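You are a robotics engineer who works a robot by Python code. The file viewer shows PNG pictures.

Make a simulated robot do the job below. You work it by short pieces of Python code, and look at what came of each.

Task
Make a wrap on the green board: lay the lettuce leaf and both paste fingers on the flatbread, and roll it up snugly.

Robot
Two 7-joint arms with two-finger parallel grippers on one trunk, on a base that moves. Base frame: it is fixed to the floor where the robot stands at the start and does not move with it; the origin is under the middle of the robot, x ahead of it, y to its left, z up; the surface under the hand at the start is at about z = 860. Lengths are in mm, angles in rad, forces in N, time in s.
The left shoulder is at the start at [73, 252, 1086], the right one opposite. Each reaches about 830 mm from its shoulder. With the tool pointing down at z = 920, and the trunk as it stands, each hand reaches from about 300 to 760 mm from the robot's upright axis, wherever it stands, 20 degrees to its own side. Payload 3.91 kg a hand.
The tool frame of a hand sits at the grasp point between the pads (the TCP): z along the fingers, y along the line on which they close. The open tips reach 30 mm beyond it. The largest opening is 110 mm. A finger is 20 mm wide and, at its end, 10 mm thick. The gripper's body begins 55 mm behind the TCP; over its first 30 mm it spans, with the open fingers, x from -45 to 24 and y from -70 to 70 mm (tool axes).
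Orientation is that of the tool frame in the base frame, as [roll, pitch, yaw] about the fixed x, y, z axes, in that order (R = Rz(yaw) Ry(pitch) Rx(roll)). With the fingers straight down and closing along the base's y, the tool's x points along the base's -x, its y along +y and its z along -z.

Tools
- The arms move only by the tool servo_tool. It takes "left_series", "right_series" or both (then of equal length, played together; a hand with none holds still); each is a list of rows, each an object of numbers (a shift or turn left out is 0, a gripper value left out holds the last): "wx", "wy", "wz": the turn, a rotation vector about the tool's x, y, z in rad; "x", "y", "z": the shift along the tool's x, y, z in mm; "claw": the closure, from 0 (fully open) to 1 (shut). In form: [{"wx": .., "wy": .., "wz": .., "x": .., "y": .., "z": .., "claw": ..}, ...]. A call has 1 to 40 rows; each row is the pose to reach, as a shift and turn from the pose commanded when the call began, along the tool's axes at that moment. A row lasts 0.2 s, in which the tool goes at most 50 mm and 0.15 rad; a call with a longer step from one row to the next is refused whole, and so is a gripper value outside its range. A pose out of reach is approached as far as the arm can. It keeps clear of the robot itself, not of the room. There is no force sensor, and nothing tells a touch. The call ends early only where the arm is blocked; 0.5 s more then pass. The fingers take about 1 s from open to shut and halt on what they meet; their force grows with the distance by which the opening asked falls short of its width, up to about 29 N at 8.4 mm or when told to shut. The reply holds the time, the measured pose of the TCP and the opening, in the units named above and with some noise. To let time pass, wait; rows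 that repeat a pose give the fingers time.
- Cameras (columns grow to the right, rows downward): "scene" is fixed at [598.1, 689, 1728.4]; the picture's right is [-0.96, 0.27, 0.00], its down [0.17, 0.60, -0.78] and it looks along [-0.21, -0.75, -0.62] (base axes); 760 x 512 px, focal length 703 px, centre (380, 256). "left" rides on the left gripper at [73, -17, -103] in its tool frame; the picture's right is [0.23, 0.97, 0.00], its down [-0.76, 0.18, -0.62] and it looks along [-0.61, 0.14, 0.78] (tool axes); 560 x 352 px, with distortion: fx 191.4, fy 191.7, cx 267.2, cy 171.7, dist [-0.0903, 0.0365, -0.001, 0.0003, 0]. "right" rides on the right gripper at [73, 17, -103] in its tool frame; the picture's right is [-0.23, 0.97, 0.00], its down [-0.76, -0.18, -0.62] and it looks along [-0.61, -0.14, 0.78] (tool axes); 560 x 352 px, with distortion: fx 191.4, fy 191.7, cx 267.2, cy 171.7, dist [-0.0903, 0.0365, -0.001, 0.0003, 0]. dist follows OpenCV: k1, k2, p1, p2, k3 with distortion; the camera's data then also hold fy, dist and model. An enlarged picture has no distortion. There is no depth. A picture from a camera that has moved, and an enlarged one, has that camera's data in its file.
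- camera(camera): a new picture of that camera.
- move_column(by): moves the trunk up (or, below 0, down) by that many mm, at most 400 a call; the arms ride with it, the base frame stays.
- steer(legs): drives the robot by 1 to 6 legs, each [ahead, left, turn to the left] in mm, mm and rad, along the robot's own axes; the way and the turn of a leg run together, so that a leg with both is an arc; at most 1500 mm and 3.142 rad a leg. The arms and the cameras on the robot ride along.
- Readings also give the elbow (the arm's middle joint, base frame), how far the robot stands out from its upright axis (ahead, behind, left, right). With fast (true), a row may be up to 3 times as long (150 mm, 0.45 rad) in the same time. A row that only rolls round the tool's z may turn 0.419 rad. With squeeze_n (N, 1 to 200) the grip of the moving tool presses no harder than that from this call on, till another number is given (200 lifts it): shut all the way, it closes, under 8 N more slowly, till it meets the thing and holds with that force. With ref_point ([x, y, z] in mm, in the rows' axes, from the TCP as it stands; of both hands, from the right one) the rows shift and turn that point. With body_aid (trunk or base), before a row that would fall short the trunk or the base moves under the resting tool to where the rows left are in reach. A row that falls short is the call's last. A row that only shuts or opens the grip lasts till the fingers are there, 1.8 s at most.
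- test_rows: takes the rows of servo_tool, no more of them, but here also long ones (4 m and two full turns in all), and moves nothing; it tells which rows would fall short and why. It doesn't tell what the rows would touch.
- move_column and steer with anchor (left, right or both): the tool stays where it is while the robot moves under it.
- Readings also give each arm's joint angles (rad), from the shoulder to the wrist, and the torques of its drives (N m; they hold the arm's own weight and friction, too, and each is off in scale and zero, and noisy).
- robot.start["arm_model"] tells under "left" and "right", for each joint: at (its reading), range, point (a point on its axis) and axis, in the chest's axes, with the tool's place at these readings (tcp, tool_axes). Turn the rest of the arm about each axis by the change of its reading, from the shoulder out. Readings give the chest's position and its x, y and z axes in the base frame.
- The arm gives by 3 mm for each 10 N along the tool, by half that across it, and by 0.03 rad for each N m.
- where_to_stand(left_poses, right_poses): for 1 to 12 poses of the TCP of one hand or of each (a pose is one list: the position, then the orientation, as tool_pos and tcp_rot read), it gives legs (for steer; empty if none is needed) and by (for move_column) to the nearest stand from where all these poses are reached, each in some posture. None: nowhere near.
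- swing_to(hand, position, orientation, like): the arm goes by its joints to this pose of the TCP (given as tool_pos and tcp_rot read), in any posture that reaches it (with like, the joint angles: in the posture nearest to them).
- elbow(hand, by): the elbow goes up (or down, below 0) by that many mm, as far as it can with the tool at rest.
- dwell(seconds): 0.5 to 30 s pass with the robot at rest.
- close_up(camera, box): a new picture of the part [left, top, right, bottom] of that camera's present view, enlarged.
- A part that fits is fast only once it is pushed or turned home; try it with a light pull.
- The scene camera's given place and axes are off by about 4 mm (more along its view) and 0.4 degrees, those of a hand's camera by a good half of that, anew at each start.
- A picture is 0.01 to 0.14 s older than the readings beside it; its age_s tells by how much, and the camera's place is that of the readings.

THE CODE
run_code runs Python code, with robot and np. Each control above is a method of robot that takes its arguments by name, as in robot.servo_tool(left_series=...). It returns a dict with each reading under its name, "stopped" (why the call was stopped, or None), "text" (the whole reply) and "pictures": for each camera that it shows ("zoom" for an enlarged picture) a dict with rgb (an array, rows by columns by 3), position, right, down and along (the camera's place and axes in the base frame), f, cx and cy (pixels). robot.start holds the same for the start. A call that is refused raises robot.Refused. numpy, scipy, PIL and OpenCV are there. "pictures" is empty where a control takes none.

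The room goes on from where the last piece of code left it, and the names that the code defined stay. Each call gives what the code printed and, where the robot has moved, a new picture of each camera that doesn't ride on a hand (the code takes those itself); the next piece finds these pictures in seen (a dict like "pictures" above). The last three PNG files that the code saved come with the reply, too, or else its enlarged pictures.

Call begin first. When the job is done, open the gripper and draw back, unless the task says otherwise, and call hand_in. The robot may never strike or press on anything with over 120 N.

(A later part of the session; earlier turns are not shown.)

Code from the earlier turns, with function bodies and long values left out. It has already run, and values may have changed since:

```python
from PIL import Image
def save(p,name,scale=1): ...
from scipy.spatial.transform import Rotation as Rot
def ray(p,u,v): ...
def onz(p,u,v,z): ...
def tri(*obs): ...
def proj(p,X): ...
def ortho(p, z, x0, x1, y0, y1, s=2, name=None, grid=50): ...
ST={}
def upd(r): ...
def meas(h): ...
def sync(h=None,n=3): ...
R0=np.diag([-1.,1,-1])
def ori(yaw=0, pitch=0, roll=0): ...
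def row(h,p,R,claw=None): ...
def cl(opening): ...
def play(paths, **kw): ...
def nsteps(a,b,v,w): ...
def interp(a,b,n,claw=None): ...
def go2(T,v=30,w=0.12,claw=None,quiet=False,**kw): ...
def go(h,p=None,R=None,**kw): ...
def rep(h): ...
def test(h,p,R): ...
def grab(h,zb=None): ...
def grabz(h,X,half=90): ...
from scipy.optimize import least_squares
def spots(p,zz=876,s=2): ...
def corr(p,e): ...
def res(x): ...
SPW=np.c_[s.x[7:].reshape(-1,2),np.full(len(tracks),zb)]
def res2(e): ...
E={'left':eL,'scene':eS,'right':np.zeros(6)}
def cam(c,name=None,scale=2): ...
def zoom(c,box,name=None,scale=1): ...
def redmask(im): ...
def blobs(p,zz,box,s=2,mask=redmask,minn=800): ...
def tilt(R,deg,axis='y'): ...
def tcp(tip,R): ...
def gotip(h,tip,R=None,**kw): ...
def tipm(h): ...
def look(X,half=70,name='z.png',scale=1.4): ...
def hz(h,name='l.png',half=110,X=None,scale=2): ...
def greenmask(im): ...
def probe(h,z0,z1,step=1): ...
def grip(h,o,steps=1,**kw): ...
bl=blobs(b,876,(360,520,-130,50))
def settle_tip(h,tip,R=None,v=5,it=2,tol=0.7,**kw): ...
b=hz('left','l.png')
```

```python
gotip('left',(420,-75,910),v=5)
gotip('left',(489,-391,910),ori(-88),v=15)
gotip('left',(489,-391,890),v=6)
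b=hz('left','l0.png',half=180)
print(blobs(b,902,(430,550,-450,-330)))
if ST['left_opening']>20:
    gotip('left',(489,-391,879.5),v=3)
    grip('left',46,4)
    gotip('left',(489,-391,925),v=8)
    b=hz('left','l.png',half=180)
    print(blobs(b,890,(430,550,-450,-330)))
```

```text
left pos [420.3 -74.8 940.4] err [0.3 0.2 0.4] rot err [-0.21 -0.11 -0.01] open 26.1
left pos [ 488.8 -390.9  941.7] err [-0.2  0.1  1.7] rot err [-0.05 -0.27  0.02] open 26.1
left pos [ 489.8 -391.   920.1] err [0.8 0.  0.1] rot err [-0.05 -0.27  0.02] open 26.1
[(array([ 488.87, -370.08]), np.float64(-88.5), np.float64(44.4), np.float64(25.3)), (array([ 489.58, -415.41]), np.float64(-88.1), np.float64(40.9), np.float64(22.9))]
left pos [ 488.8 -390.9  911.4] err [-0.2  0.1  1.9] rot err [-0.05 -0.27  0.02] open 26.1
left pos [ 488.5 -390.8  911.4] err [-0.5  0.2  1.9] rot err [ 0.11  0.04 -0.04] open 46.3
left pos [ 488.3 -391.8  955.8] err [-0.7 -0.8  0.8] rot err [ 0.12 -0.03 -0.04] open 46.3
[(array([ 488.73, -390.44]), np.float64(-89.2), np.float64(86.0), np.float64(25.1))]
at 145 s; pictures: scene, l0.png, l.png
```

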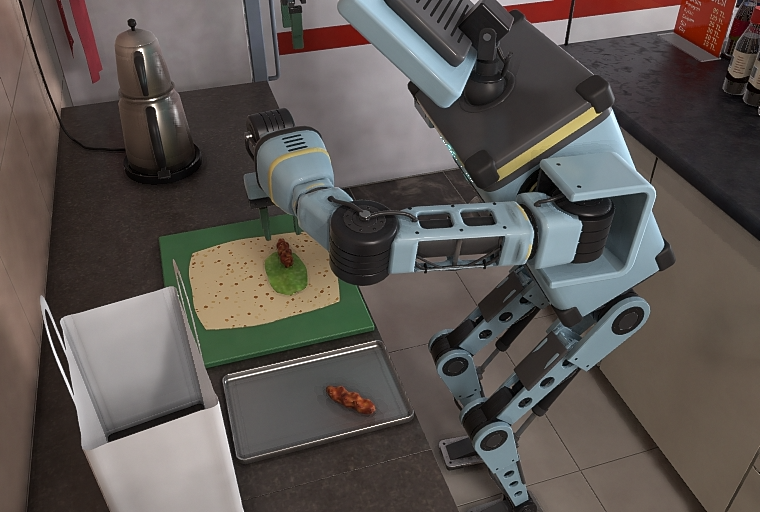

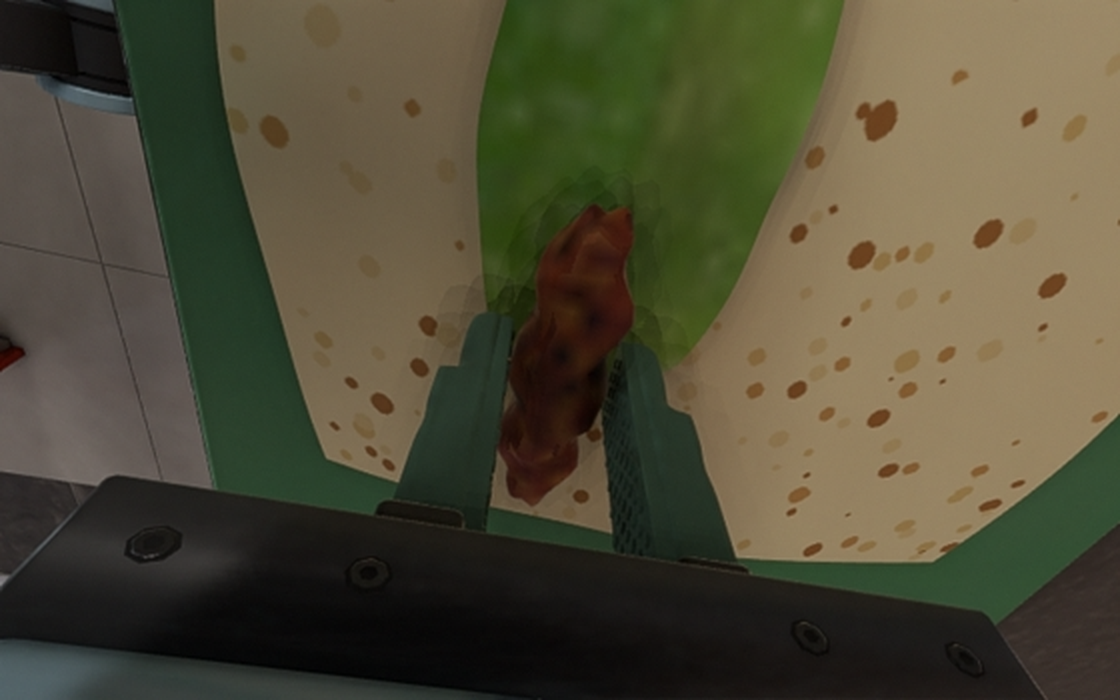

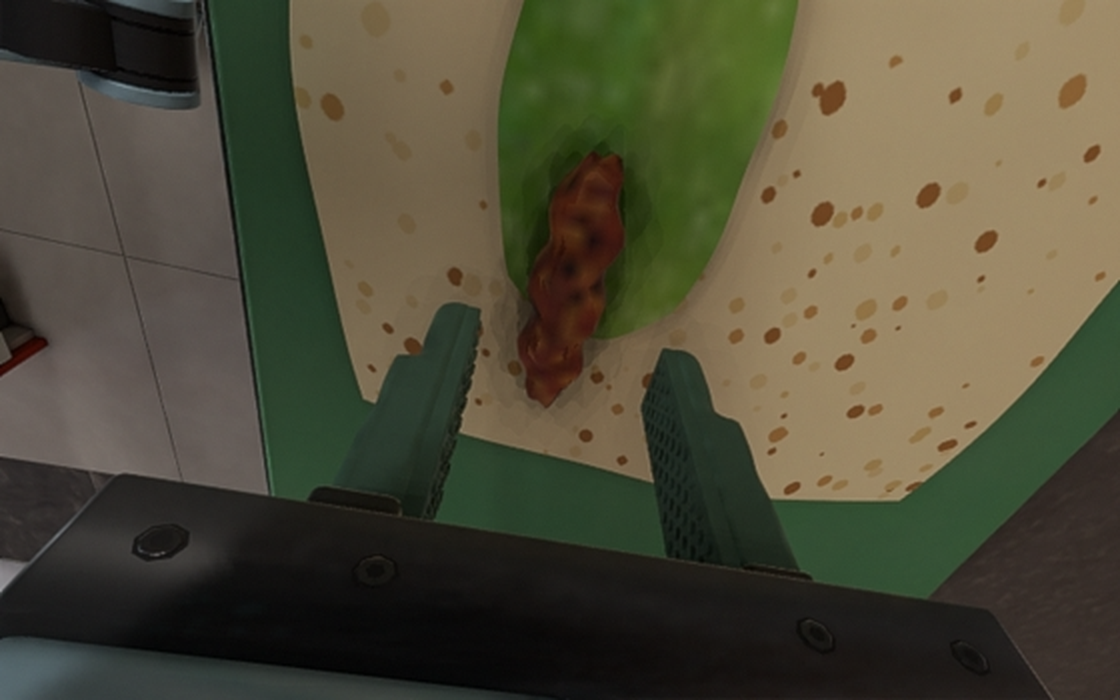

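```python
gotip('left',(452,-12.5,925),ori(-44.5),v=28,claw=cl(48))
gotip('left',(452,-12.5,900),v=12)
b=hz('left','l0.png',half=200)
bl=blobs(b,876,(380,520,-80,50)); print(bl)
c=bl[0][0]
gotip('left',(c[0],c[1],880),ori(bl[0][1]),v=10,quiet=True)
gotip('left',(c[0],c[1],864.5),v=5)
go('left',claw=1.0,squeeze_n=5)
upd(robot.dwell(seconds=1))
gotip('left',(c[0],c[1],885),v=4)
for i in range(2): upd(robot.dwell(seconds=0.7)); print(ST['left_opening'])
b=hz('left','l.png')
```

```text
left pos [453.2 -11.9 955. ] err [1.2 0.6 0. ] rot err [-0.02 -0.06 -0.11] open 48.3
left pos [452.  -11.  929.3] err [ 0.   1.5 -0.7] rot err [-0.02 -0.06 -0.11] open 48.3
[(array([452.3 , -13.31]), np.float64(-45.1), np.float64(89.8), np.float64(26.2))]
left pos [452.6 -13.2 894.8] err [0.3  0.11 0.3 ] rot err [ 0.1  -0.11 -0.03] open 48.3
left pos [452.6 -13.  894.7] err [0.3  0.31 0.2 ] rot err [ 0.1  -0.11 -0.03] open 25.8
left pos [453.4 -12.3 915.8] err [1.1  1.01 0.8 ] rot err [ 0.06 -0.15 -0.03] open 25.8
25.8
25.8
at 157 s; pictures: scene, l0.png, l.png
```

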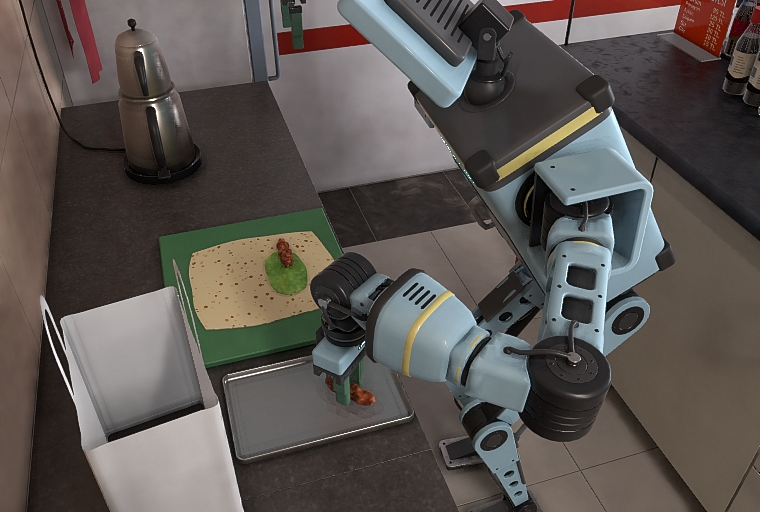

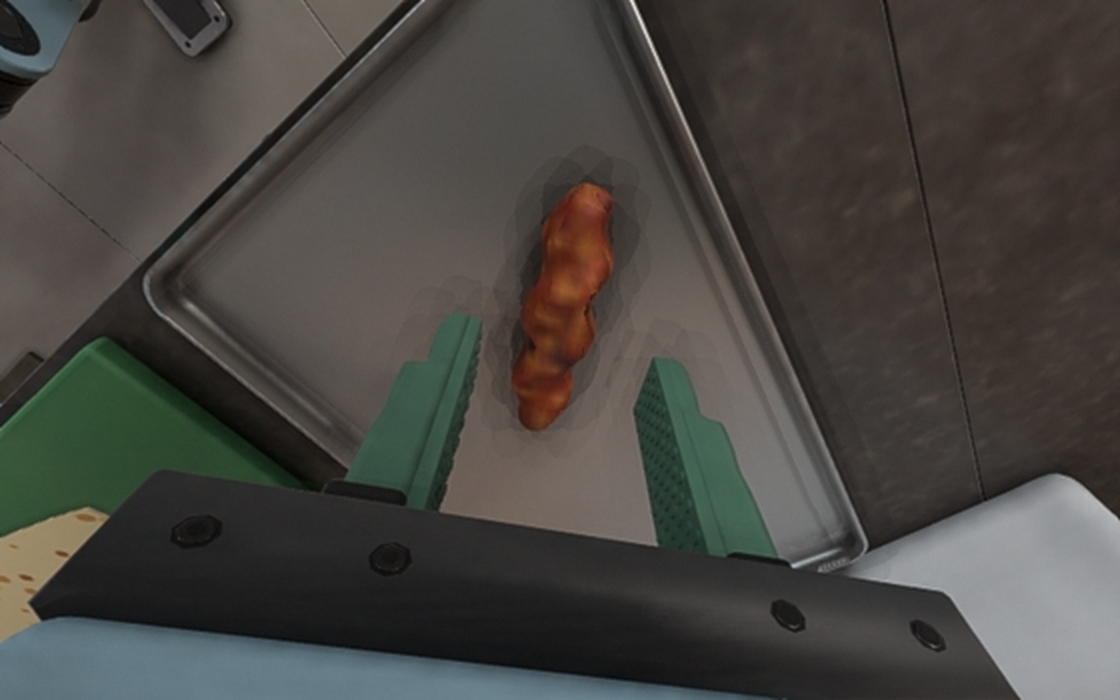

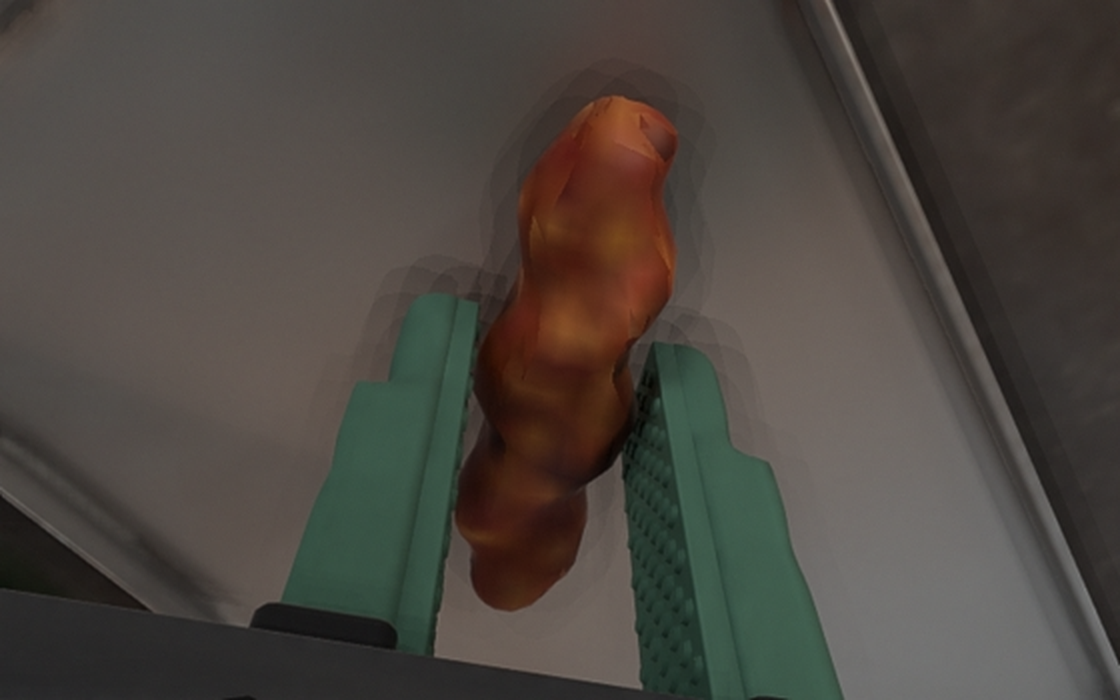

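```python
gotip('left',(452,-25,912),v=5)
gotip('left',(486.5,-299,912),ori(-88),v=15)
gotip('left',(486.5,-299,890),v=6)
b=hz('left','l0.png',half=180)
if ST['left_opening']>20:
    gotip('left',(486.5,-299,879.5),v=3)
    grip('left',46,4)
    gotip('left',(486.5,-299,935),v=8)
    b=hz('left','l.png',half=200)
    print(blobs(b,890,(430,550,-450,-230)))
    gotip('left',(420,-130,1000),v=30)
    a=look((520,-345,875),110)
```

```text
left pos [452.7 -24.6 941.6] err [ 0.7  0.4 -0.4] rot err [ 0.1  -0.11 -0.03] open 25.8
left pos [ 486.5 -300.2  943.4] err [ 0.  -1.2  1.4] rot err [ 0.29 -0.14  0.07] open 25.8
left pos [ 486.6 -299.6  922.2] err [ 0.1 -0.6  2.2] rot err [ 0.18 -0.14  0.19] open 25.8
left pos [ 486.7 -297.8  910.4] err [0.2 1.2 0.9] rot err [ 0.18 -0.14  0.19] open 25.8
left pos [ 486.2 -298.4  911.7] err [-0.3  0.6  2.2] rot err [ 0.18 -0.14  0.19] open 46.1
left pos [ 486.5 -299.2  966.9] err [ 0.  -0.2  1.9] rot err [ 0.18 -0.14  0.19] open 46.1
[(array([ 488.15, -386.79]), np.float64(-89.0), np.float64(77.6), np.float64(25.3)), (array([ 487.05, -296.27]), np.float64(-88.3), np.float64(88.2), np.float64(25.0))]
left pos [ 418.8 -129.  1029.6] err [-1.2  1.  -0.4] rot err [ 0.18 -0.14  0.19] open 46.1
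at 172 s; pictures: scene, l0.png, l.png, z.png
```

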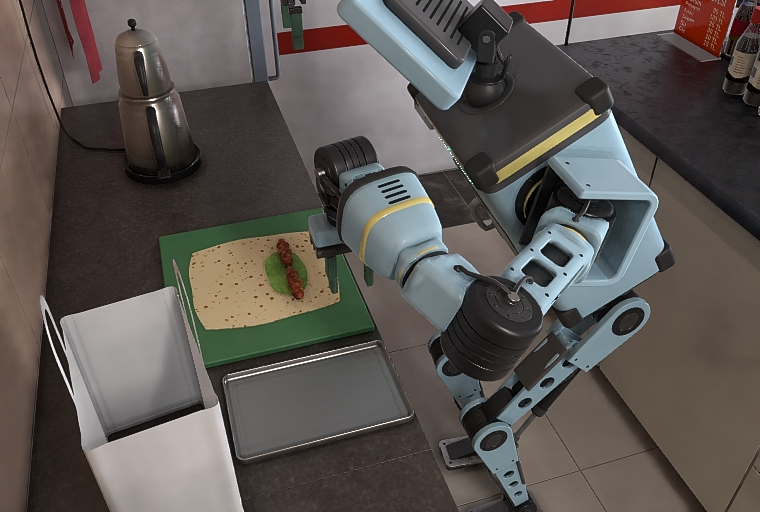

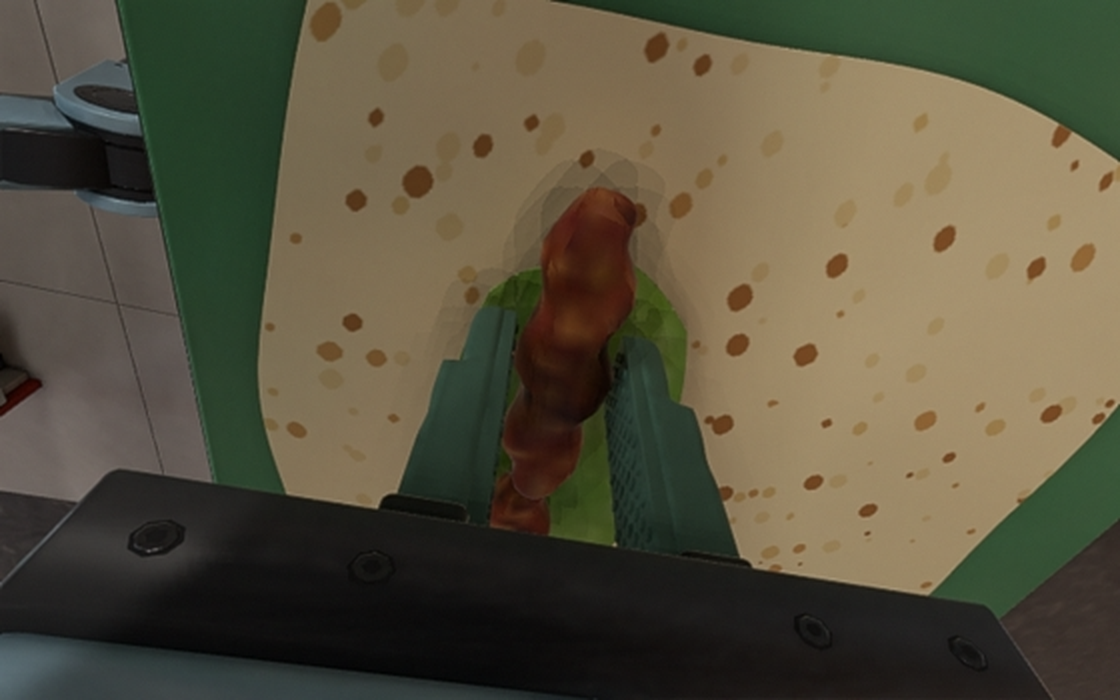

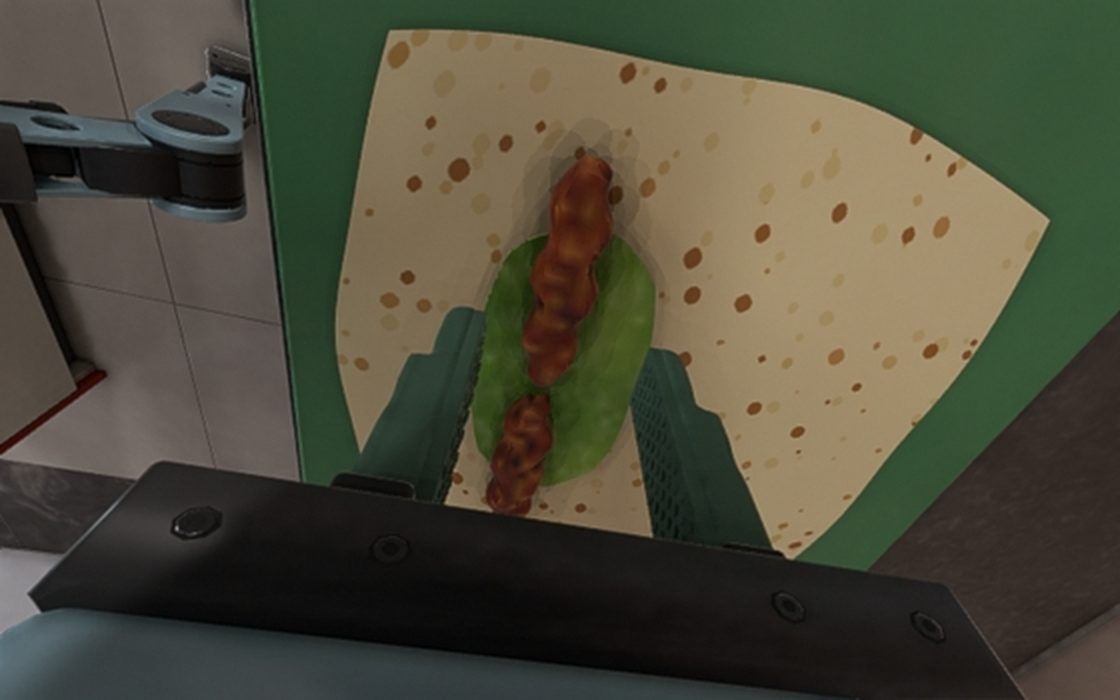

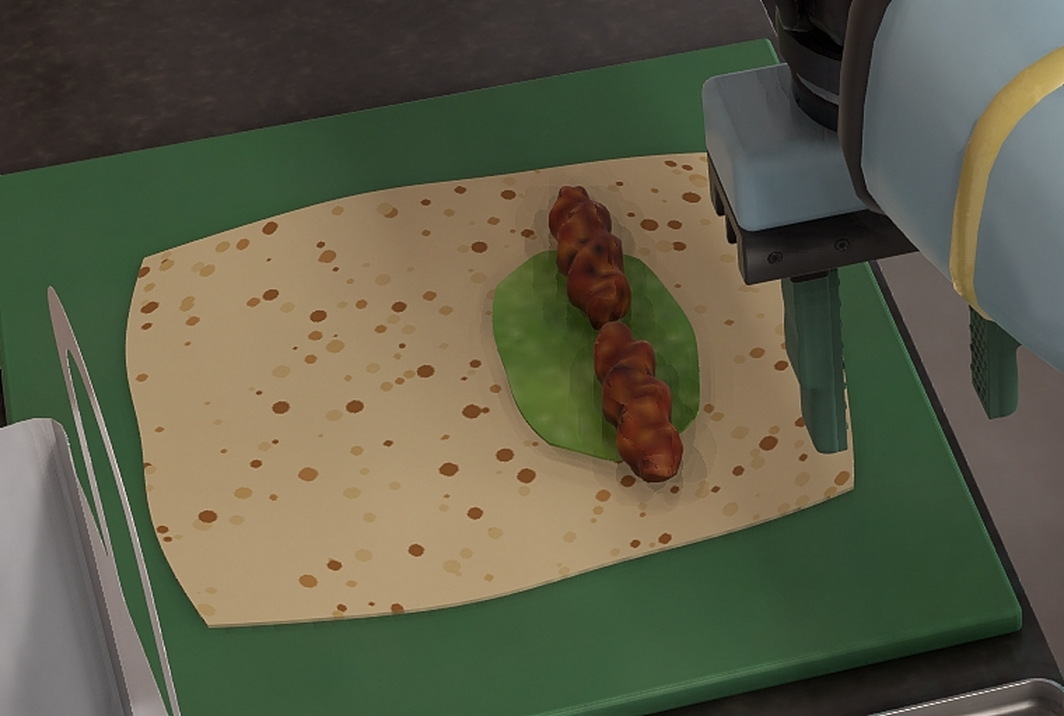

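```python
AM=robot.start['arm_model']
def fk(h,q,chest=None):
    m=AM[h]; R=np.eye(3); t=np.zeros(3); pts=[]
    for i in range(7):
        a=np.array(m['axis'][i]);p=np.array(m['point'][i]); Ri=Rot.from_rotvec(a/np.linalg.norm(a)*(q[i]-m['at'][i])).as_matrix()
        pts.append(R@p+t)
        t=R@(p-Ri@p)+t; R=R@Ri
    P=R@np.array(m['tcp'])+t; Rt=R@np.array(m['tool_axes']).T
    cp,cR=chest if chest else (np.array(ST['chest position']),np.array(ST['chest axes']).T)
    return cp+cR@P,cR@Rt,[cp+cR@x for x in pts]
for h in('left','right'):
    p,R,pts=fk(h,ST[h+'_joint angles']); print(p,meas(h)[0],Rot.from_matrix(R@meas(h)[1].T).magnitude(),pts[3],ST[h+'_elbow'])
def ik(h,p,R,q0,chest=None,wq=0.5,qref=None):
    rg=np.array(AM[h]['range']); qref=np.array(q0) if qref is None else np.array(qref)
    def f(q):
        P,Rt,_=fk(h,q,chest); return np.r_[P-p,300*Rot.from_matrix(Rt@R.T).as_rotvec(),wq*(q-qref)]
    s=least_squares(f,np.clip(q0,rg[:,0]+0.03,rg[:,1]-0.03),bounds=(rg[:,0]+0.02,rg[:,1]-0.02))
    return s.x,np.linalg.norm(s.fun[:6])
SG={'left':1,'right':-1}
def ori2(h,pitch=0,splay=0,head=1.5):
    s=SG[h]
    return (Rot.from_euler('z',head,degrees=True)*Rot.from_euler('y',pitch,degrees=True)*Rot.from_euler('x',-s*splay,degrees=True)*Rot.from_euler('z',-s*90,degrees=True)).as_matrix()@R0
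for h in('left','right'):
    q=np.array(ST[h+'_joint angles'])
    for x,zz,pt in [(470,900,0),(420,900,-30),(365,876,-55),(420,900,-30),(470,900,0),(490,900,30),(500,890,50),(600,890,50),(600,890,0),(600,890,-45)]:
        R=ori2(h,pt,5); q,e=ik(h,tcp((x,-345+SG[h]*60,zz),R),R,q); print(h,x,pt,q,round(e,1),fk(h,q)[2][3].round())
```

```text
[ 418.45 -130.29 1031.62] [ 418.8 -129.  1029.6] 0.0010366337267064785 [ 313.51  148.92 1143.38] [311.0, 149.6, 1142.2]
[ 390.03 -725.64 1204.9 ] [ 390.2 -726.4 1204. ] 0.0014612799419303029 [ 118.27 -835.61 1297.54] [117.3, -834.6, 1296.1]
left 470 0 [ 2.13  0.42 -1.5   1.82  1.62 -1.56 -0.14] 0.0 [ 390.   31. 1096.]
left 420 -30 [ 2.13  0.41 -1.58  2.34  1.07 -1.67  0.34] 0.0 [ 390.   29. 1094.]
left 365 -55 [ 2.22  0.01 -2.02  2.49  0.68 -1.99  0.91] 20.2 [ 406.  -99. 1110.]
left 420 -30 [ 2.25  0.41 -1.69  2.34  1.11 -1.56  0.4 ] 0.0 [ 388.   27. 1129.]
left 470 0 [ 2.12  0.42 -1.49  1.82  1.62 -1.57 -0.14] 0.0 [ 390.   31. 1093.]
left 490 30 [ 2.02  0.24 -1.41  1.23  1.95 -1.86 -0.44] 0.0 [ 403.  -26. 1062.]
left 500 50 [ 2.14 -0.   -1.96  0.67  2.53 -1.99 -0.8 ] 0.0 [ 406. -106. 1086.]
left 600 50 [ 2.17 -0.14 -2.39  0.36  2.84 -1.99 -1.04] 72.1 [ 401. -142. 1086.]
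left 600 0 [ 2.62  0.02 -2.44  1.22  2.52 -1.04 -0.84] 0.0 [ 376.  -89. 1228.]
left 600 -45 [ 2.52  0.27 -2.17  1.9   0.9  -1.03  0.37] 0.0 [ 380.  -13. 1203.]
right 470 0 [-0.95  2.55  1.57  1.94  1.67 -1.46 -0.25] 22.8 [ 365. -743. 1110.]
right 420 -30 [-1.02  2.55  1.57  2.44  1.05 -1.59  0.21] 9.8 [ 366. -743. 1091.]
right 365 -55 [-1.13  2.55  1.26  2.49  0.35 -1.6   0.32] 92.7 [ 363. -744. 1049.]
right 420 -30 [-1.02  2.55  1.57  2.44  1.05 -1.59  0.21] 9.8 [ 366. -743. 1091.]
right 470 0 [-0.95  2.55  1.57  1.94  1.67 -1.46 -0.25] 22.8 [ 365. -743. 1110.]
right 490 30 [-1.02  2.55  1.57  1.63  2.07 -1.64 -0.49] 75.5 [ 366. -743. 1091.]
right 500 50 [-1.11  2.55  1.57  1.49  2.26 -1.78 -0.52] 116.6 [ 365. -743. 1065.]
right 600 50 [-1.09  2.55  1.57  1.34  2.22 -1.77 -0.64] 180.8 [ 365. -743. 1071.]
right 600 0 [-1.    2.55  1.57  1.63  1.64 -1.39 -0.56] 73.8 [ 366. -743. 1098.]
right 600 -45 [-1.13  2.55  1.55  2.01  0.69 -1.31 -0.11] 13.9 [ 364. -743. 1057.]
at 172 s; pictures: none, as the robot has not moved
```

```python
s=cam('scene')
for uv in [(600,370),(720,492)]: print('floor',onz(s,*uv,0),onz(s,*uv,90))
for uv in [(540,52),(613,122),(760,235)]: print('top',[onz(s,*uv,zz) for zz in (860,900,950)])
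zoom('scene',[500,100,760,512],'z.png',1.3)
QM={'left':np.array([2.13,0.42,-1.5,1.82,1.62,-1.56,-0.14])}
best=[]
for sg5 in(1,-1):
  for sg6 in (1,-1):
    for q7 in (-2.5,0,2.5):
        R=ori2('right',0,5); q,e=ik('right',tcp((470,-405,900),R),R,[2.13,0.42,1.5,1.82,sg5*1.6,sg6*1.56,q7]); print(q,round(e,1),fk('right',q)[2][3].round())
```

```text
floor [-510.05 -618.14   -0.  ] [-451.99 -550.22   90.  ]
floor [-597.23 -124.18    0.  ] [-534.63  -82.     90.  ]
top [array([ -448.75, -1189.84,   860.  ]), array([ -400.18, -1103.34,   900.  ]), array([-339.47, -995.22,  950.  ])]
top [array([-424.71, -720.98,  860.  ]), array([-377.24, -656.11,  900.  ]), array([-317.92, -575.03,  950.  ])]
top [array([-455.84, -204.19,  860.  ]), array([-406.94, -163.16,  900.  ]), array([-345.82, -111.88,  950.  ])]
[ 2.63 -0.38  2.55  1.21  0.95  1.48  1.09] 183.7 [ 360. -472. 1220.]
[ 2.63 -0.38  2.55  1.21  0.95  1.48  1.09] 183.7 [ 360. -472. 1220.]
[2.95 2.55 2.55 2.49 2.78 0.9  2.51] 405.8 [ -98. -754.  858.]
[ 1.94 -0.38  2.55  0.05  2.84 -1.73 -1.22] 372.6 [ 380. -472. 1010.]
[ 1.71  0.38 -0.98  1.87  1.34 -1.99 -0.27] 0.0 [ 373. -681.  979.]
[ 1.71  0.38 -0.98  1.87  1.34 -1.99 -0.27] 0.0 [ 373. -681.  979.]
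[ 2.26  0.48 -1.66  2.08 -1.57  1.44 -2.98] 75.6 [ 379. -708. 1132.]
[ 2.63 -0.38  2.55  1.21  0.95  1.48  1.09] 183.7 [ 360. -472. 1220.]
[ 1.71  0.38 -0.98  1.87 -1.81  1.99  2.87] 0.0 [ 373. -681.  979.]
[ 2.63 -0.38  2.55  1.21 -2.19 -1.48 -2.05] 183.8 [ 360. -472. 1221.]
[ 2.87 -0.38  2.55  2.24 -1.6  -1.14  2.98] 231.3 [ 319. -472. 1285.]
[ 2.87 -0.38  2.55  2.24 -1.6  -1.14  2.98] 231.3 [ 319. -472. 1285.]
at 172 s; pictures: z.png
```

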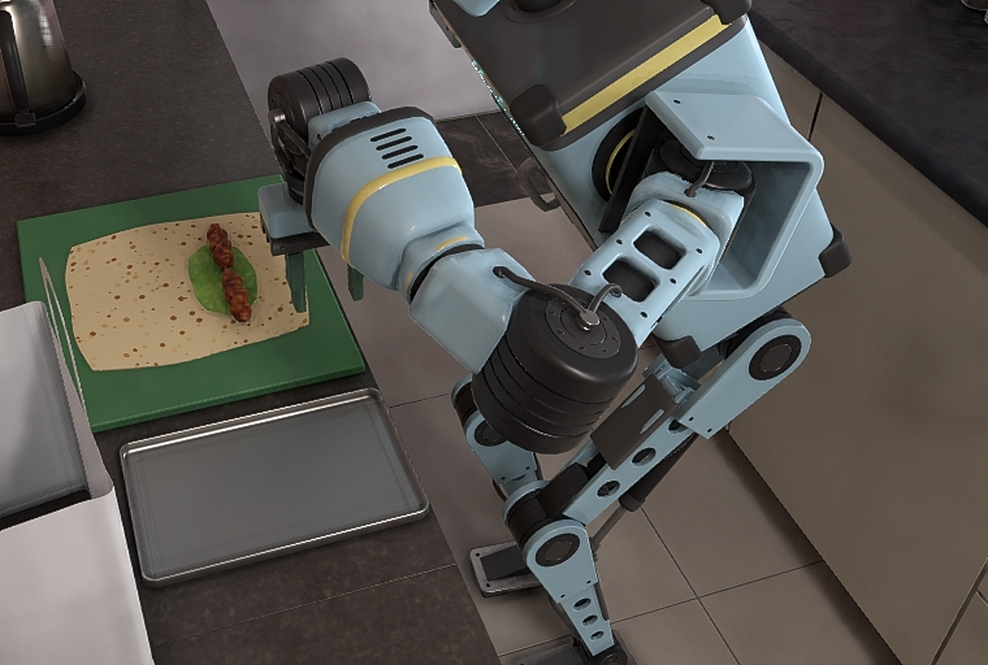

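```python
R=ori2('right',0,0); pR=np.array([430,-540,1040.])
qR,e=ik('right',pR,R,[2.244,0.56,-1.386,1.803,1.758,-1.799,-0.298]); print(qR,e)
q0=np.array(ST['right_joint angles'])
for t in np.linspace(0,1,9):
    p,Rr,pts=fk('right',q0+(qR-q0)*t); print(round(t,2),p.round(),Rr[:,2],pts[3].round(),pts[5].round())
ch=(np.array(ST['chest position']),np.array(ST['chest axes']).T)
for dx in (0,-30,-50):
  c2=(ch[0]+[dx,0,0],ch[1]); q=QM['left'].copy(); print('dx',dx)
  for x,zz,pt in [(420,900,-30),(375,876,-45),(375,876,-55),(420,900,-30),(445,900,0),(450,900,30),(450,890,50),(480,890,45),(520,890,35)]:
        R=ori2('left',pt,5); q,e=ik('left',tcp((x,-328+60,zz),R),R,q,c2,qref=QM['left']); print('  ',x,pt,q,round(e,1),fk('left',q,c2)[2][3].round())
```

```text
[ 2.28  0.84 -1.31  2.04  1.86 -1.86 -0.34] 0.0004517730641537433
0.0 [ 390. -726. 1205.] [ 0. -0. -1.] [ 118. -836. 1298.] [ 390. -725. 1395.]
0.12 [ 364. -783. 1176.] [ 0.04  0.1  -0.99] [  79. -872. 1250.] [ 358. -803. 1365.]
0.25 [ 353. -810. 1131.] [ 0.05  0.22 -0.97] [  65. -897. 1193.] [ 344. -851. 1316.]
0.38 [ 360. -804. 1084.] [ 0.04  0.32 -0.95] [  76. -911. 1136.] [ 353. -865. 1264.]
0.5 [ 380. -770. 1048.] [-0.    0.39 -0.92] [ 110. -913. 1091.] [ 380. -844. 1223.]
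0.62 [ 404. -716. 1029.] [-0.05  0.4  -0.92] [ 161. -902. 1065.] [ 414. -791. 1203.]
0.75 [ 423. -652. 1025.] [-0.09  0.33 -0.94] [ 219. -881. 1064.] [ 439. -715. 1204.]
0.88 [ 431. -590. 1031.] [-0.08  0.2  -0.98] [ 273. -849. 1089.] [ 445. -628. 1217.]
1.0 [ 430. -540. 1040.] [-0. -0. -1.] [ 312. -809. 1136.] [ 430. -540. 1230.]
dx 0
   420 -30 [ 2.12  0.47 -1.57  2.38  1.06 -1.66  0.32] 0.0 [ 384.   48. 1091.]
   375 -45 [ 2.09  0.26 -1.8   2.49  0.73 -1.89  0.62] 23.6 [ 403.  -21. 1074.]
   375 -55 [ 2.16  0.11 -2.01  2.49  0.6  -1.99  0.81] 28.1 [ 408.  -68. 1092.]
   420 -30 [ 2.12  0.47 -1.57  2.38  1.06 -1.66  0.32] 0.0 [ 384.   48. 1091.]
   445 0 [ 2.13  0.49 -1.49  1.95  1.63 -1.56 -0.08] 0.0 [ 382.   52. 1095.]
   450 30 [ 2.02  0.36 -1.43  1.48  2.   -1.79 -0.33] 0.0 [ 394.   14. 1061.]
   450 50 [ 1.94  0.24 -1.44  1.14  2.18 -1.99 -0.44] 0.0 [ 400.  -26. 1034.]
   480 45 [ 1.98  0.2  -1.46  1.03  2.12 -1.99 -0.53] 0.0 [ 404.  -40. 1048.]
   520 35 [ 2.    0.16 -1.41  0.95  1.94 -1.96 -0.62] 0.0 [ 405.  -52. 1056.]
dx -30
   420 -30 [ 2.13  0.49 -1.58  2.29  1.06 -1.61  0.23] 0.0 [ 351.   54. 1092.]
   375 -45 [ 2.08  0.36 -1.78  2.49  0.67 -1.83  0.52] 6.0 [ 365.   13. 1070.]
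   375 -55 [ 2.16  0.24 -1.98  2.49  0.52 -1.9   0.68] 12.8 [ 374.  -26. 1090.]
   420 -30 [ 2.13  0.49 -1.58  2.29  1.06 -1.61  0.23] 0.0 [ 351.   54. 1092.]
   445 0 [ 2.13  0.46 -1.5   1.83  1.62 -1.56 -0.17] 0.0 [ 355.   45. 1095.]
   450 30 [ 2.02  0.31 -1.42  1.32  1.97 -1.84 -0.42] 0.0 [ 369.   -4. 1063.]
   450 50 [ 2.05  0.16 -1.65  0.92  2.29 -1.99 -0.62] 0.0 [ 376.  -54. 1063.]
   480 45 [ 2.08  0.09 -1.69  0.77  2.25 -1.99 -0.73] 0.0 [ 378.  -76. 1075.]
   520 35 [ 2.06  0.04 -1.51  0.66  1.96 -1.99 -0.8 ] 0.0 [ 377.  -93. 1072.]
dx -50
   420 -30 [ 2.13  0.5  -1.58  2.23  1.06 -1.57  0.17] 0.0 [ 330.   56. 1093.]
   375 -45 [ 2.04  0.41 -1.74  2.47  0.64 -1.8   0.42] 0.0 [ 339.   30. 1059.]
   375 -55 [ 2.05  0.35 -1.89  2.49  0.42 -1.9   0.51] 1.2 [ 345.    9. 1059.]
   420 -30 [ 2.13  0.5  -1.58  2.23  1.06 -1.57  0.17] 0.0 [ 330.   56. 1093.]
   445 0 [ 2.13  0.44 -1.5   1.75  1.62 -1.56 -0.23] 0.0 [ 337.   39. 1095.]
   450 30 [ 2.03  0.26 -1.42  1.2   1.95 -1.87 -0.49] 0.0 [ 352.  -19. 1064.]
   450 50 [ 2.14  0.05 -1.91  0.73  2.48 -1.99 -0.79] 0.0 [ 358.  -87. 1085.]
   480 45 [ 2.19 -0.08 -2.22  0.5   2.67 -1.99 -0.98] 0.1 [ 354. -126. 1096.]
   520 35 [ 2.17 -0.2  -2.44  0.22  2.76 -1.99 -1.13] 1.4 [ 347. -161. 1082.]
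at 172 s; pictures: none, as the robot has not moved
```

```python
r=upd(robot.swing_to(hand='right',position=list(map(float,pR)),orientation=list(map(float,Rot.from_matrix(ori2('right',0,0)).as_euler('xyz'))),like=list(map(float,qR))))
print(ST['right_joint angles'],ST['stands out'])
r=upd(robot.steer(legs=[[-45,-17,0]])); print(r['text'])
sync()
go2({'left':((450,-230,1000),ori2('left')),'right':((470,-420,990),ori2('right'))},v=25)
VR=[grab('right')]; save(VR[0],'r.png',2)
ortho(VR[0],876,350,740,-550,-140,2,'o.png');
```

```text
[2.365, 0.853, -1.408, 2.035, 1.89, -1.803, -0.363] [501.0, 307.0, 546.0, 551.0]
time_s: 178.1
left_tool_pos: [373.2, -147.6, 1030.5]
left_tcp_rot: [3.137, -0.003, 1.609]
left_opening: 46.1
left_joint angles: [2.316, 0.827, -1.367, 2.087, 1.873, -1.808, -0.223]
left_joint torques: [14.89, -2.19, 8.34, -2.1, -0.15, -0.15, 0.1]
left_elbow: [266.7, 133.5, 1139.3]
right_tool_pos: [384.4, -557.5, 1040.4]
right_tcp_rot: [-3.139, 0.001, -1.546]
right_opening: 109.9
right_joint angles: [2.365, 0.853, -1.408, 2.039, 1.887, -1.805, -0.358]
right_joint torques: [12.33, -0.86, 8.26, -2.14, 0.04, 0.01, 0.02]
right_elbow: [260.1, -826.7, 1149.7]
trunk travel left (down, up): [-348.0, 167.0]
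robot x, y, heading: [-47.5, -343.9, -0.001]
stands out: [499.0, 307.0, 546.0, 552.0]
chest position: [10.8, -345.7, 1094.9]
chest axes: [[0.8586, 0.0002, -0.5126], [0.0, 1.0, 0.0003], [0.5126, -0.0003, 0.8586]]
left pos [ 447.5 -229.4 1000.1] err [-2.5  0.6  0.1] rot err [0.34 0.16 0.12] open 46.1
right pos [ 468.7 -417.6  988.8] err [-1.3  2.4 -1.2] rot err [-0.06 -0.04  0.04] open 109.9
at 182 s; pictures: scene, r.png, o.png
```

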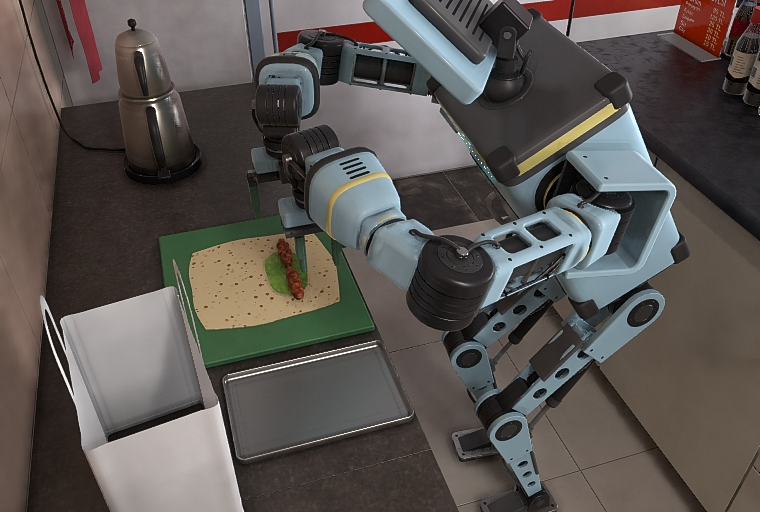

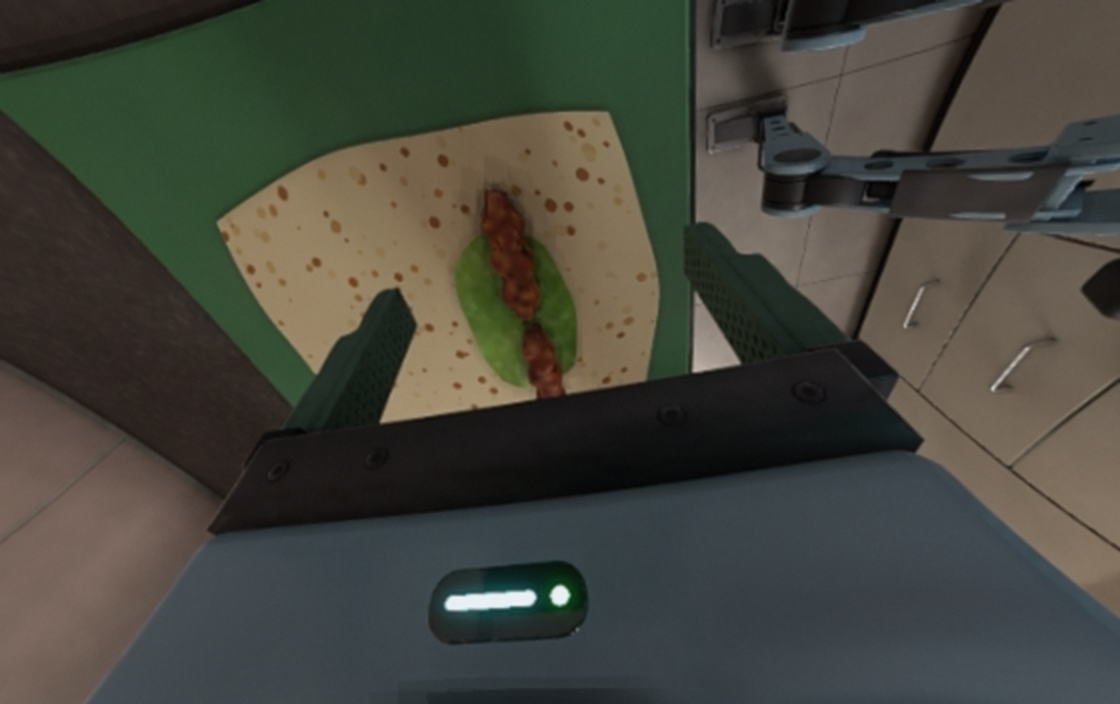

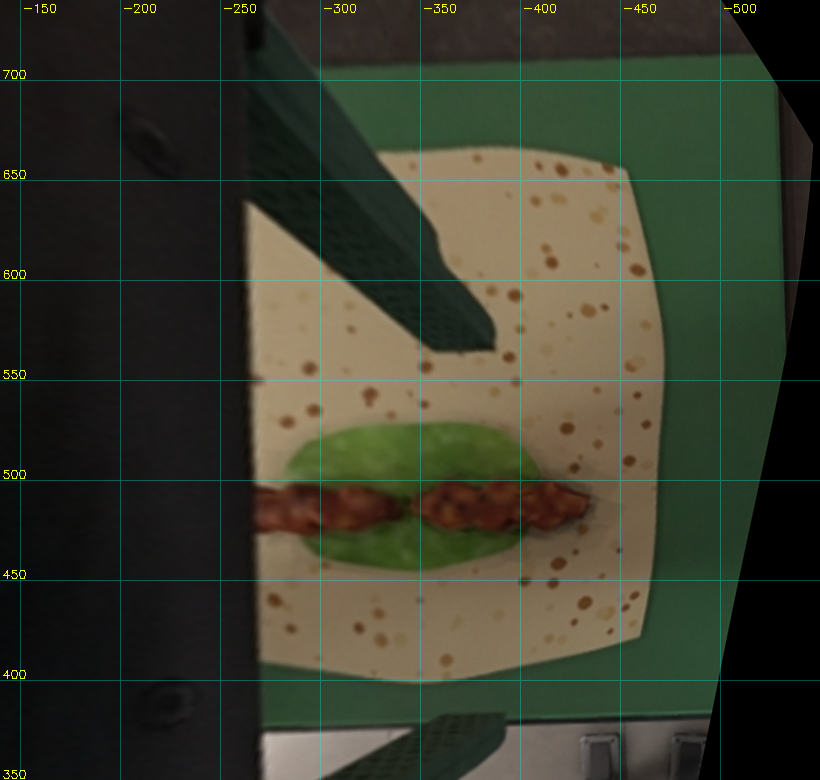

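```python
go('right',(540,-420,960),ori2('right',-10),v=25); VR.append(grab('right'))
go('right',(440,-400,950),ori2('right',-20),v=25); VR.append(grab('right'))
prs=[]
for j,p in enumerate(VR):
    ss=spots(p)
    for X in SPW:
        if 450<X[0]<535 and -440<X[1]<-250: continue
        d=[np.linalg.norm((X+[-3,0,0]-Y)[:2]) for Y,_ in ss]; k=np.argmin(d)
        if d[k]<4.5: prs.append((j,X,ss[k][1]))
def res3(e):
    o=[];Q=[corr(p,e) for p in VR]
    for j,X,uv in prs: o+=list((proj(Q[j],X)[0]-uv)/0.7)
    return np.r_[o,e[:3]/2.2*3,e[3:]/0.23*3]
s=least_squares(res3,np.zeros(6),loss='soft_l1'); print(len(prs),s.x,np.std(s.fun)*.7); E['right']=s.x
def test2(T):
    r=robot.test_rows(**{h+'_series':[row(h,*t)] for h,t in T.items()}); return r['text']
YC=-346
def pose2(h,x,dy,zz,pitch=0,splay=0):
    R=ori2(h,pitch,splay); y=YC+SG[h]*dy
    return tcp((x-(y-YC)*np.tan(np.radians(1.5)),y,zz),R),R
for dy,sp in [(70,0),(60,0),(55,5),(50,5),(47,10),(47,15),(40,15)]:
    print(dy,sp,test2({h:pose2(h,440,dy,920,0,sp) for h in SG}))
```

```text
right pos [ 539.1 -418.6  959.8] err [-0.9  1.4 -0.2] rot err [-0.    0.17 -0.14] open 109.9
right pos [ 440.2 -398.5  948.6] err [ 0.2  1.5 -1.4] rot err [-0.06  0.14 -0.14] open 109.9
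40 [-2.87  3.44 -1.33 -0.02 -0.04  0.35] 0.941924486194157
70 0 every row is in reach
60 0 every row is in reach
55 5 every row is in reach
50 5 every row is in reach
47 10 every row is in reach
47 15 every row is in reach
40 15 every row is in reach
at 186 s; pictures: scene
```

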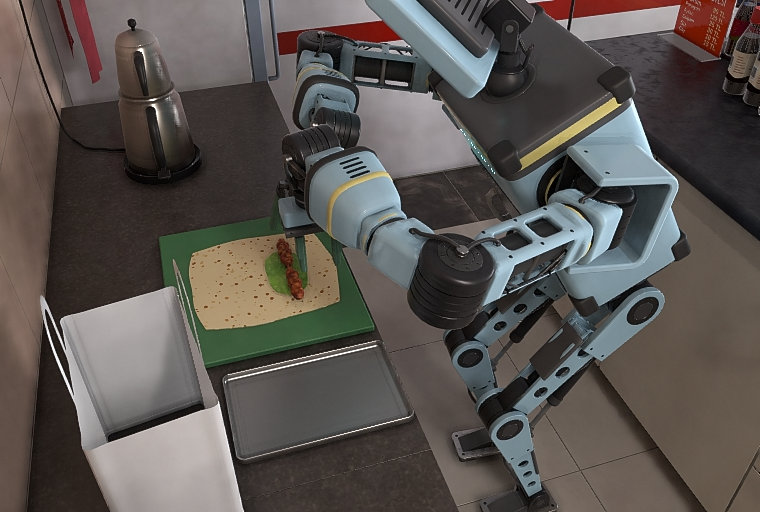

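```python
def both(x,dy,zz,pitch=0,splay=0,**kw): 
    zz=zz if isinstance(zz,dict) else {h:zz for h in SG}
    return go2({h:pose2(h,x,dy,zz[h],pitch,splay) for h in SG},**kw)
both(444,75,920,v=20,claw=cl(4),squeeze_n=30)
both(444,75,883,v=8)
for zz in np.arange(880,872.9,-1):
    both(444,75,zz,quiet=True)
    print(zz,[(tipm(h).round(1),ST[h+'_joint torques'][0]) for h in SG])
    if min(tipm(h)[2]-zz for h in SG)>2.2: break
hz('left','l.png',half=200);hz('right','r.png',half=200);
```

```text
left pos [ 441.3 -271.1  951.9] err [-0.74 -0.1   1.9 ] rot err [-0.18  0.14  0.23] open 3.9
right pos [ 446.1 -420.5  948.9] err [ 0.14  0.5  -1.1 ] rot err [ 0.34  0.1  -0.02] open 2.9
left pos [ 441.7 -271.5  913.3] err [-0.34 -0.5   0.3 ] rot err [-0.18  0.14  0.23] open 3.9
right pos [ 445.5 -420.6  913.2] err [-0.46  0.4   0.2 ] rot err [ 0.29 -0.08 -0.02] open 2.9
880.0 [(array([ 441.9, -271.1,  879.5]), 18.23), (array([ 446.6, -419.6,  880.5]), 15.0)]
879.0 [(array([ 441.2, -272.1,  879.9]), 17.7), (array([ 445.9, -420. ,  877. ]), 15.01)]
878.0 [(array([ 442. , -272.3,  876.3]), 17.27), (array([ 446.4, -419.5,  876.5]), 15.34)]
877.0 [(array([ 441.9, -272.3,  876.2]), 17.47), (array([ 445.5, -418.4,  877.1]), 15.0)]
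876.0 [(array([ 440.2, -272.6,  875.9]), 17.41), (array([ 445. , -418.9,  875.2]), 15.05)]
875.0 [(array([ 441.2, -271.6,  875.4]), 17.88), (array([ 445.5, -419.7,  874.2]), 14.91)]
874.0 [(array([ 440.8, -271.7,  874.3]), 17.74), (array([ 445.5, -419.5,  874.1]), 14.54)]
873.0 [(array([ 440.9, -271.3,  874. ]), 16.58), (array([ 445.4, -419.5,  874. ]), 14.0)]
at 193 s; pictures: scene, l.png, r.png
```

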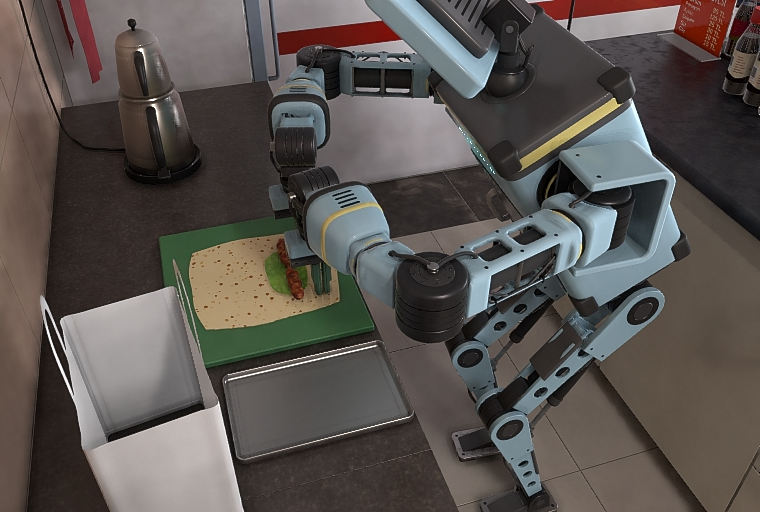

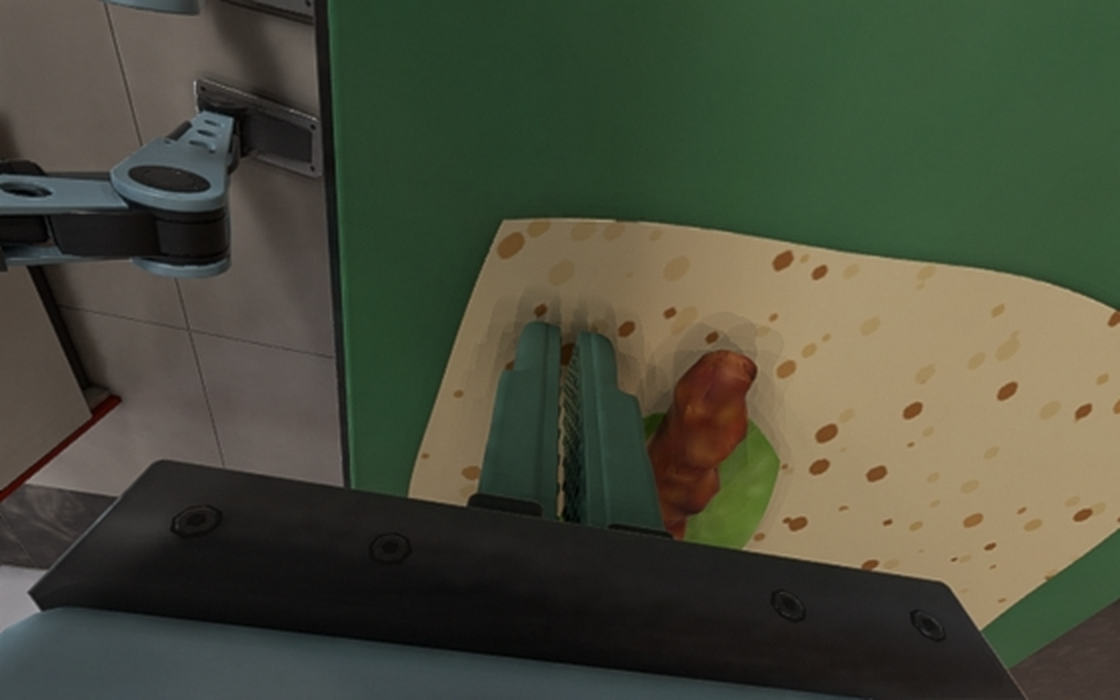

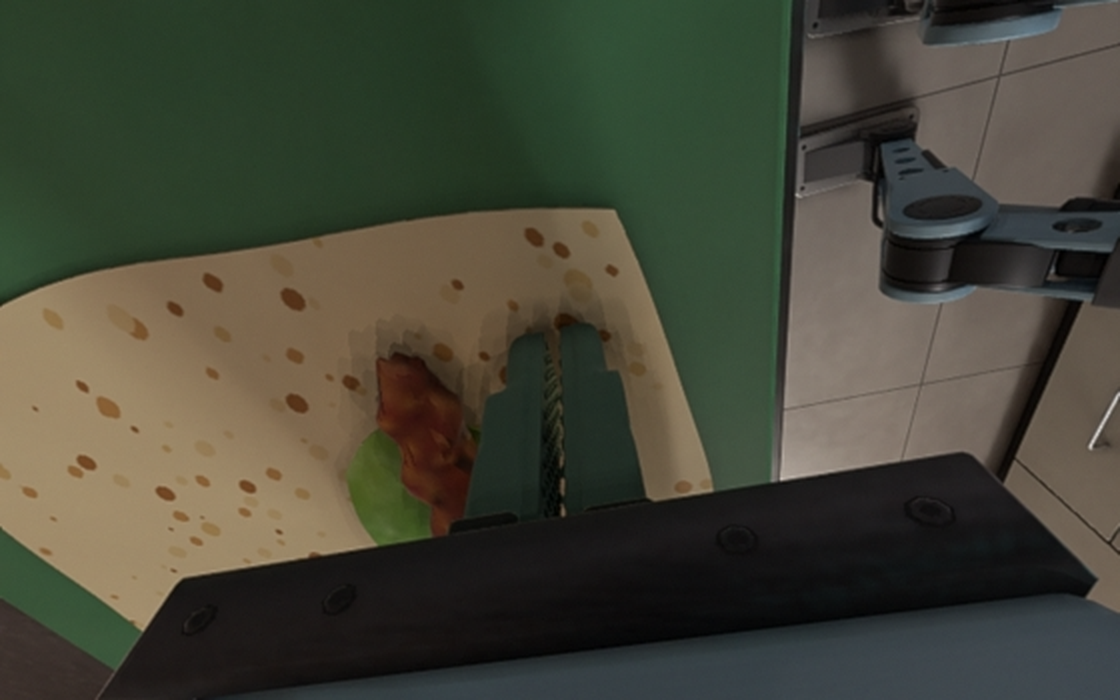

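```python
both(444,75,872.5,quiet=True)
both(419,75,872.5,v=3)
def views(half=200,X=None,sh=110,name='v.png'):
    a=hz('left',None,half=half); b=hz('right',None,half=half)
    im=np.hstack([a['rgb'],b['rgb']]); Image.fromarray(im).resize((int(im.shape[1]*1.5),int(im.shape[0]*1.5)),Image.LANCZOS).save(name)
    s=look((500,-345,890) if X is None else X,sh)
    return a,b,s
a,b,s=views()
ortho(s,875,340,730,-540,-140,2,'o.png');
```

```text
left pos [ 416.7 -272.6  903.3] err [-0.34 -1.6   0.8 ] rot err [-0.11 -0.04  0.06] open 4.1
right pos [ 420.6 -419.7  903.3] err [-0.36  1.3   0.8 ] rot err [ 0.35 -0.31 -0.02] open 3.0
at 196 s; pictures: scene, v.png, z.png, o.png
```

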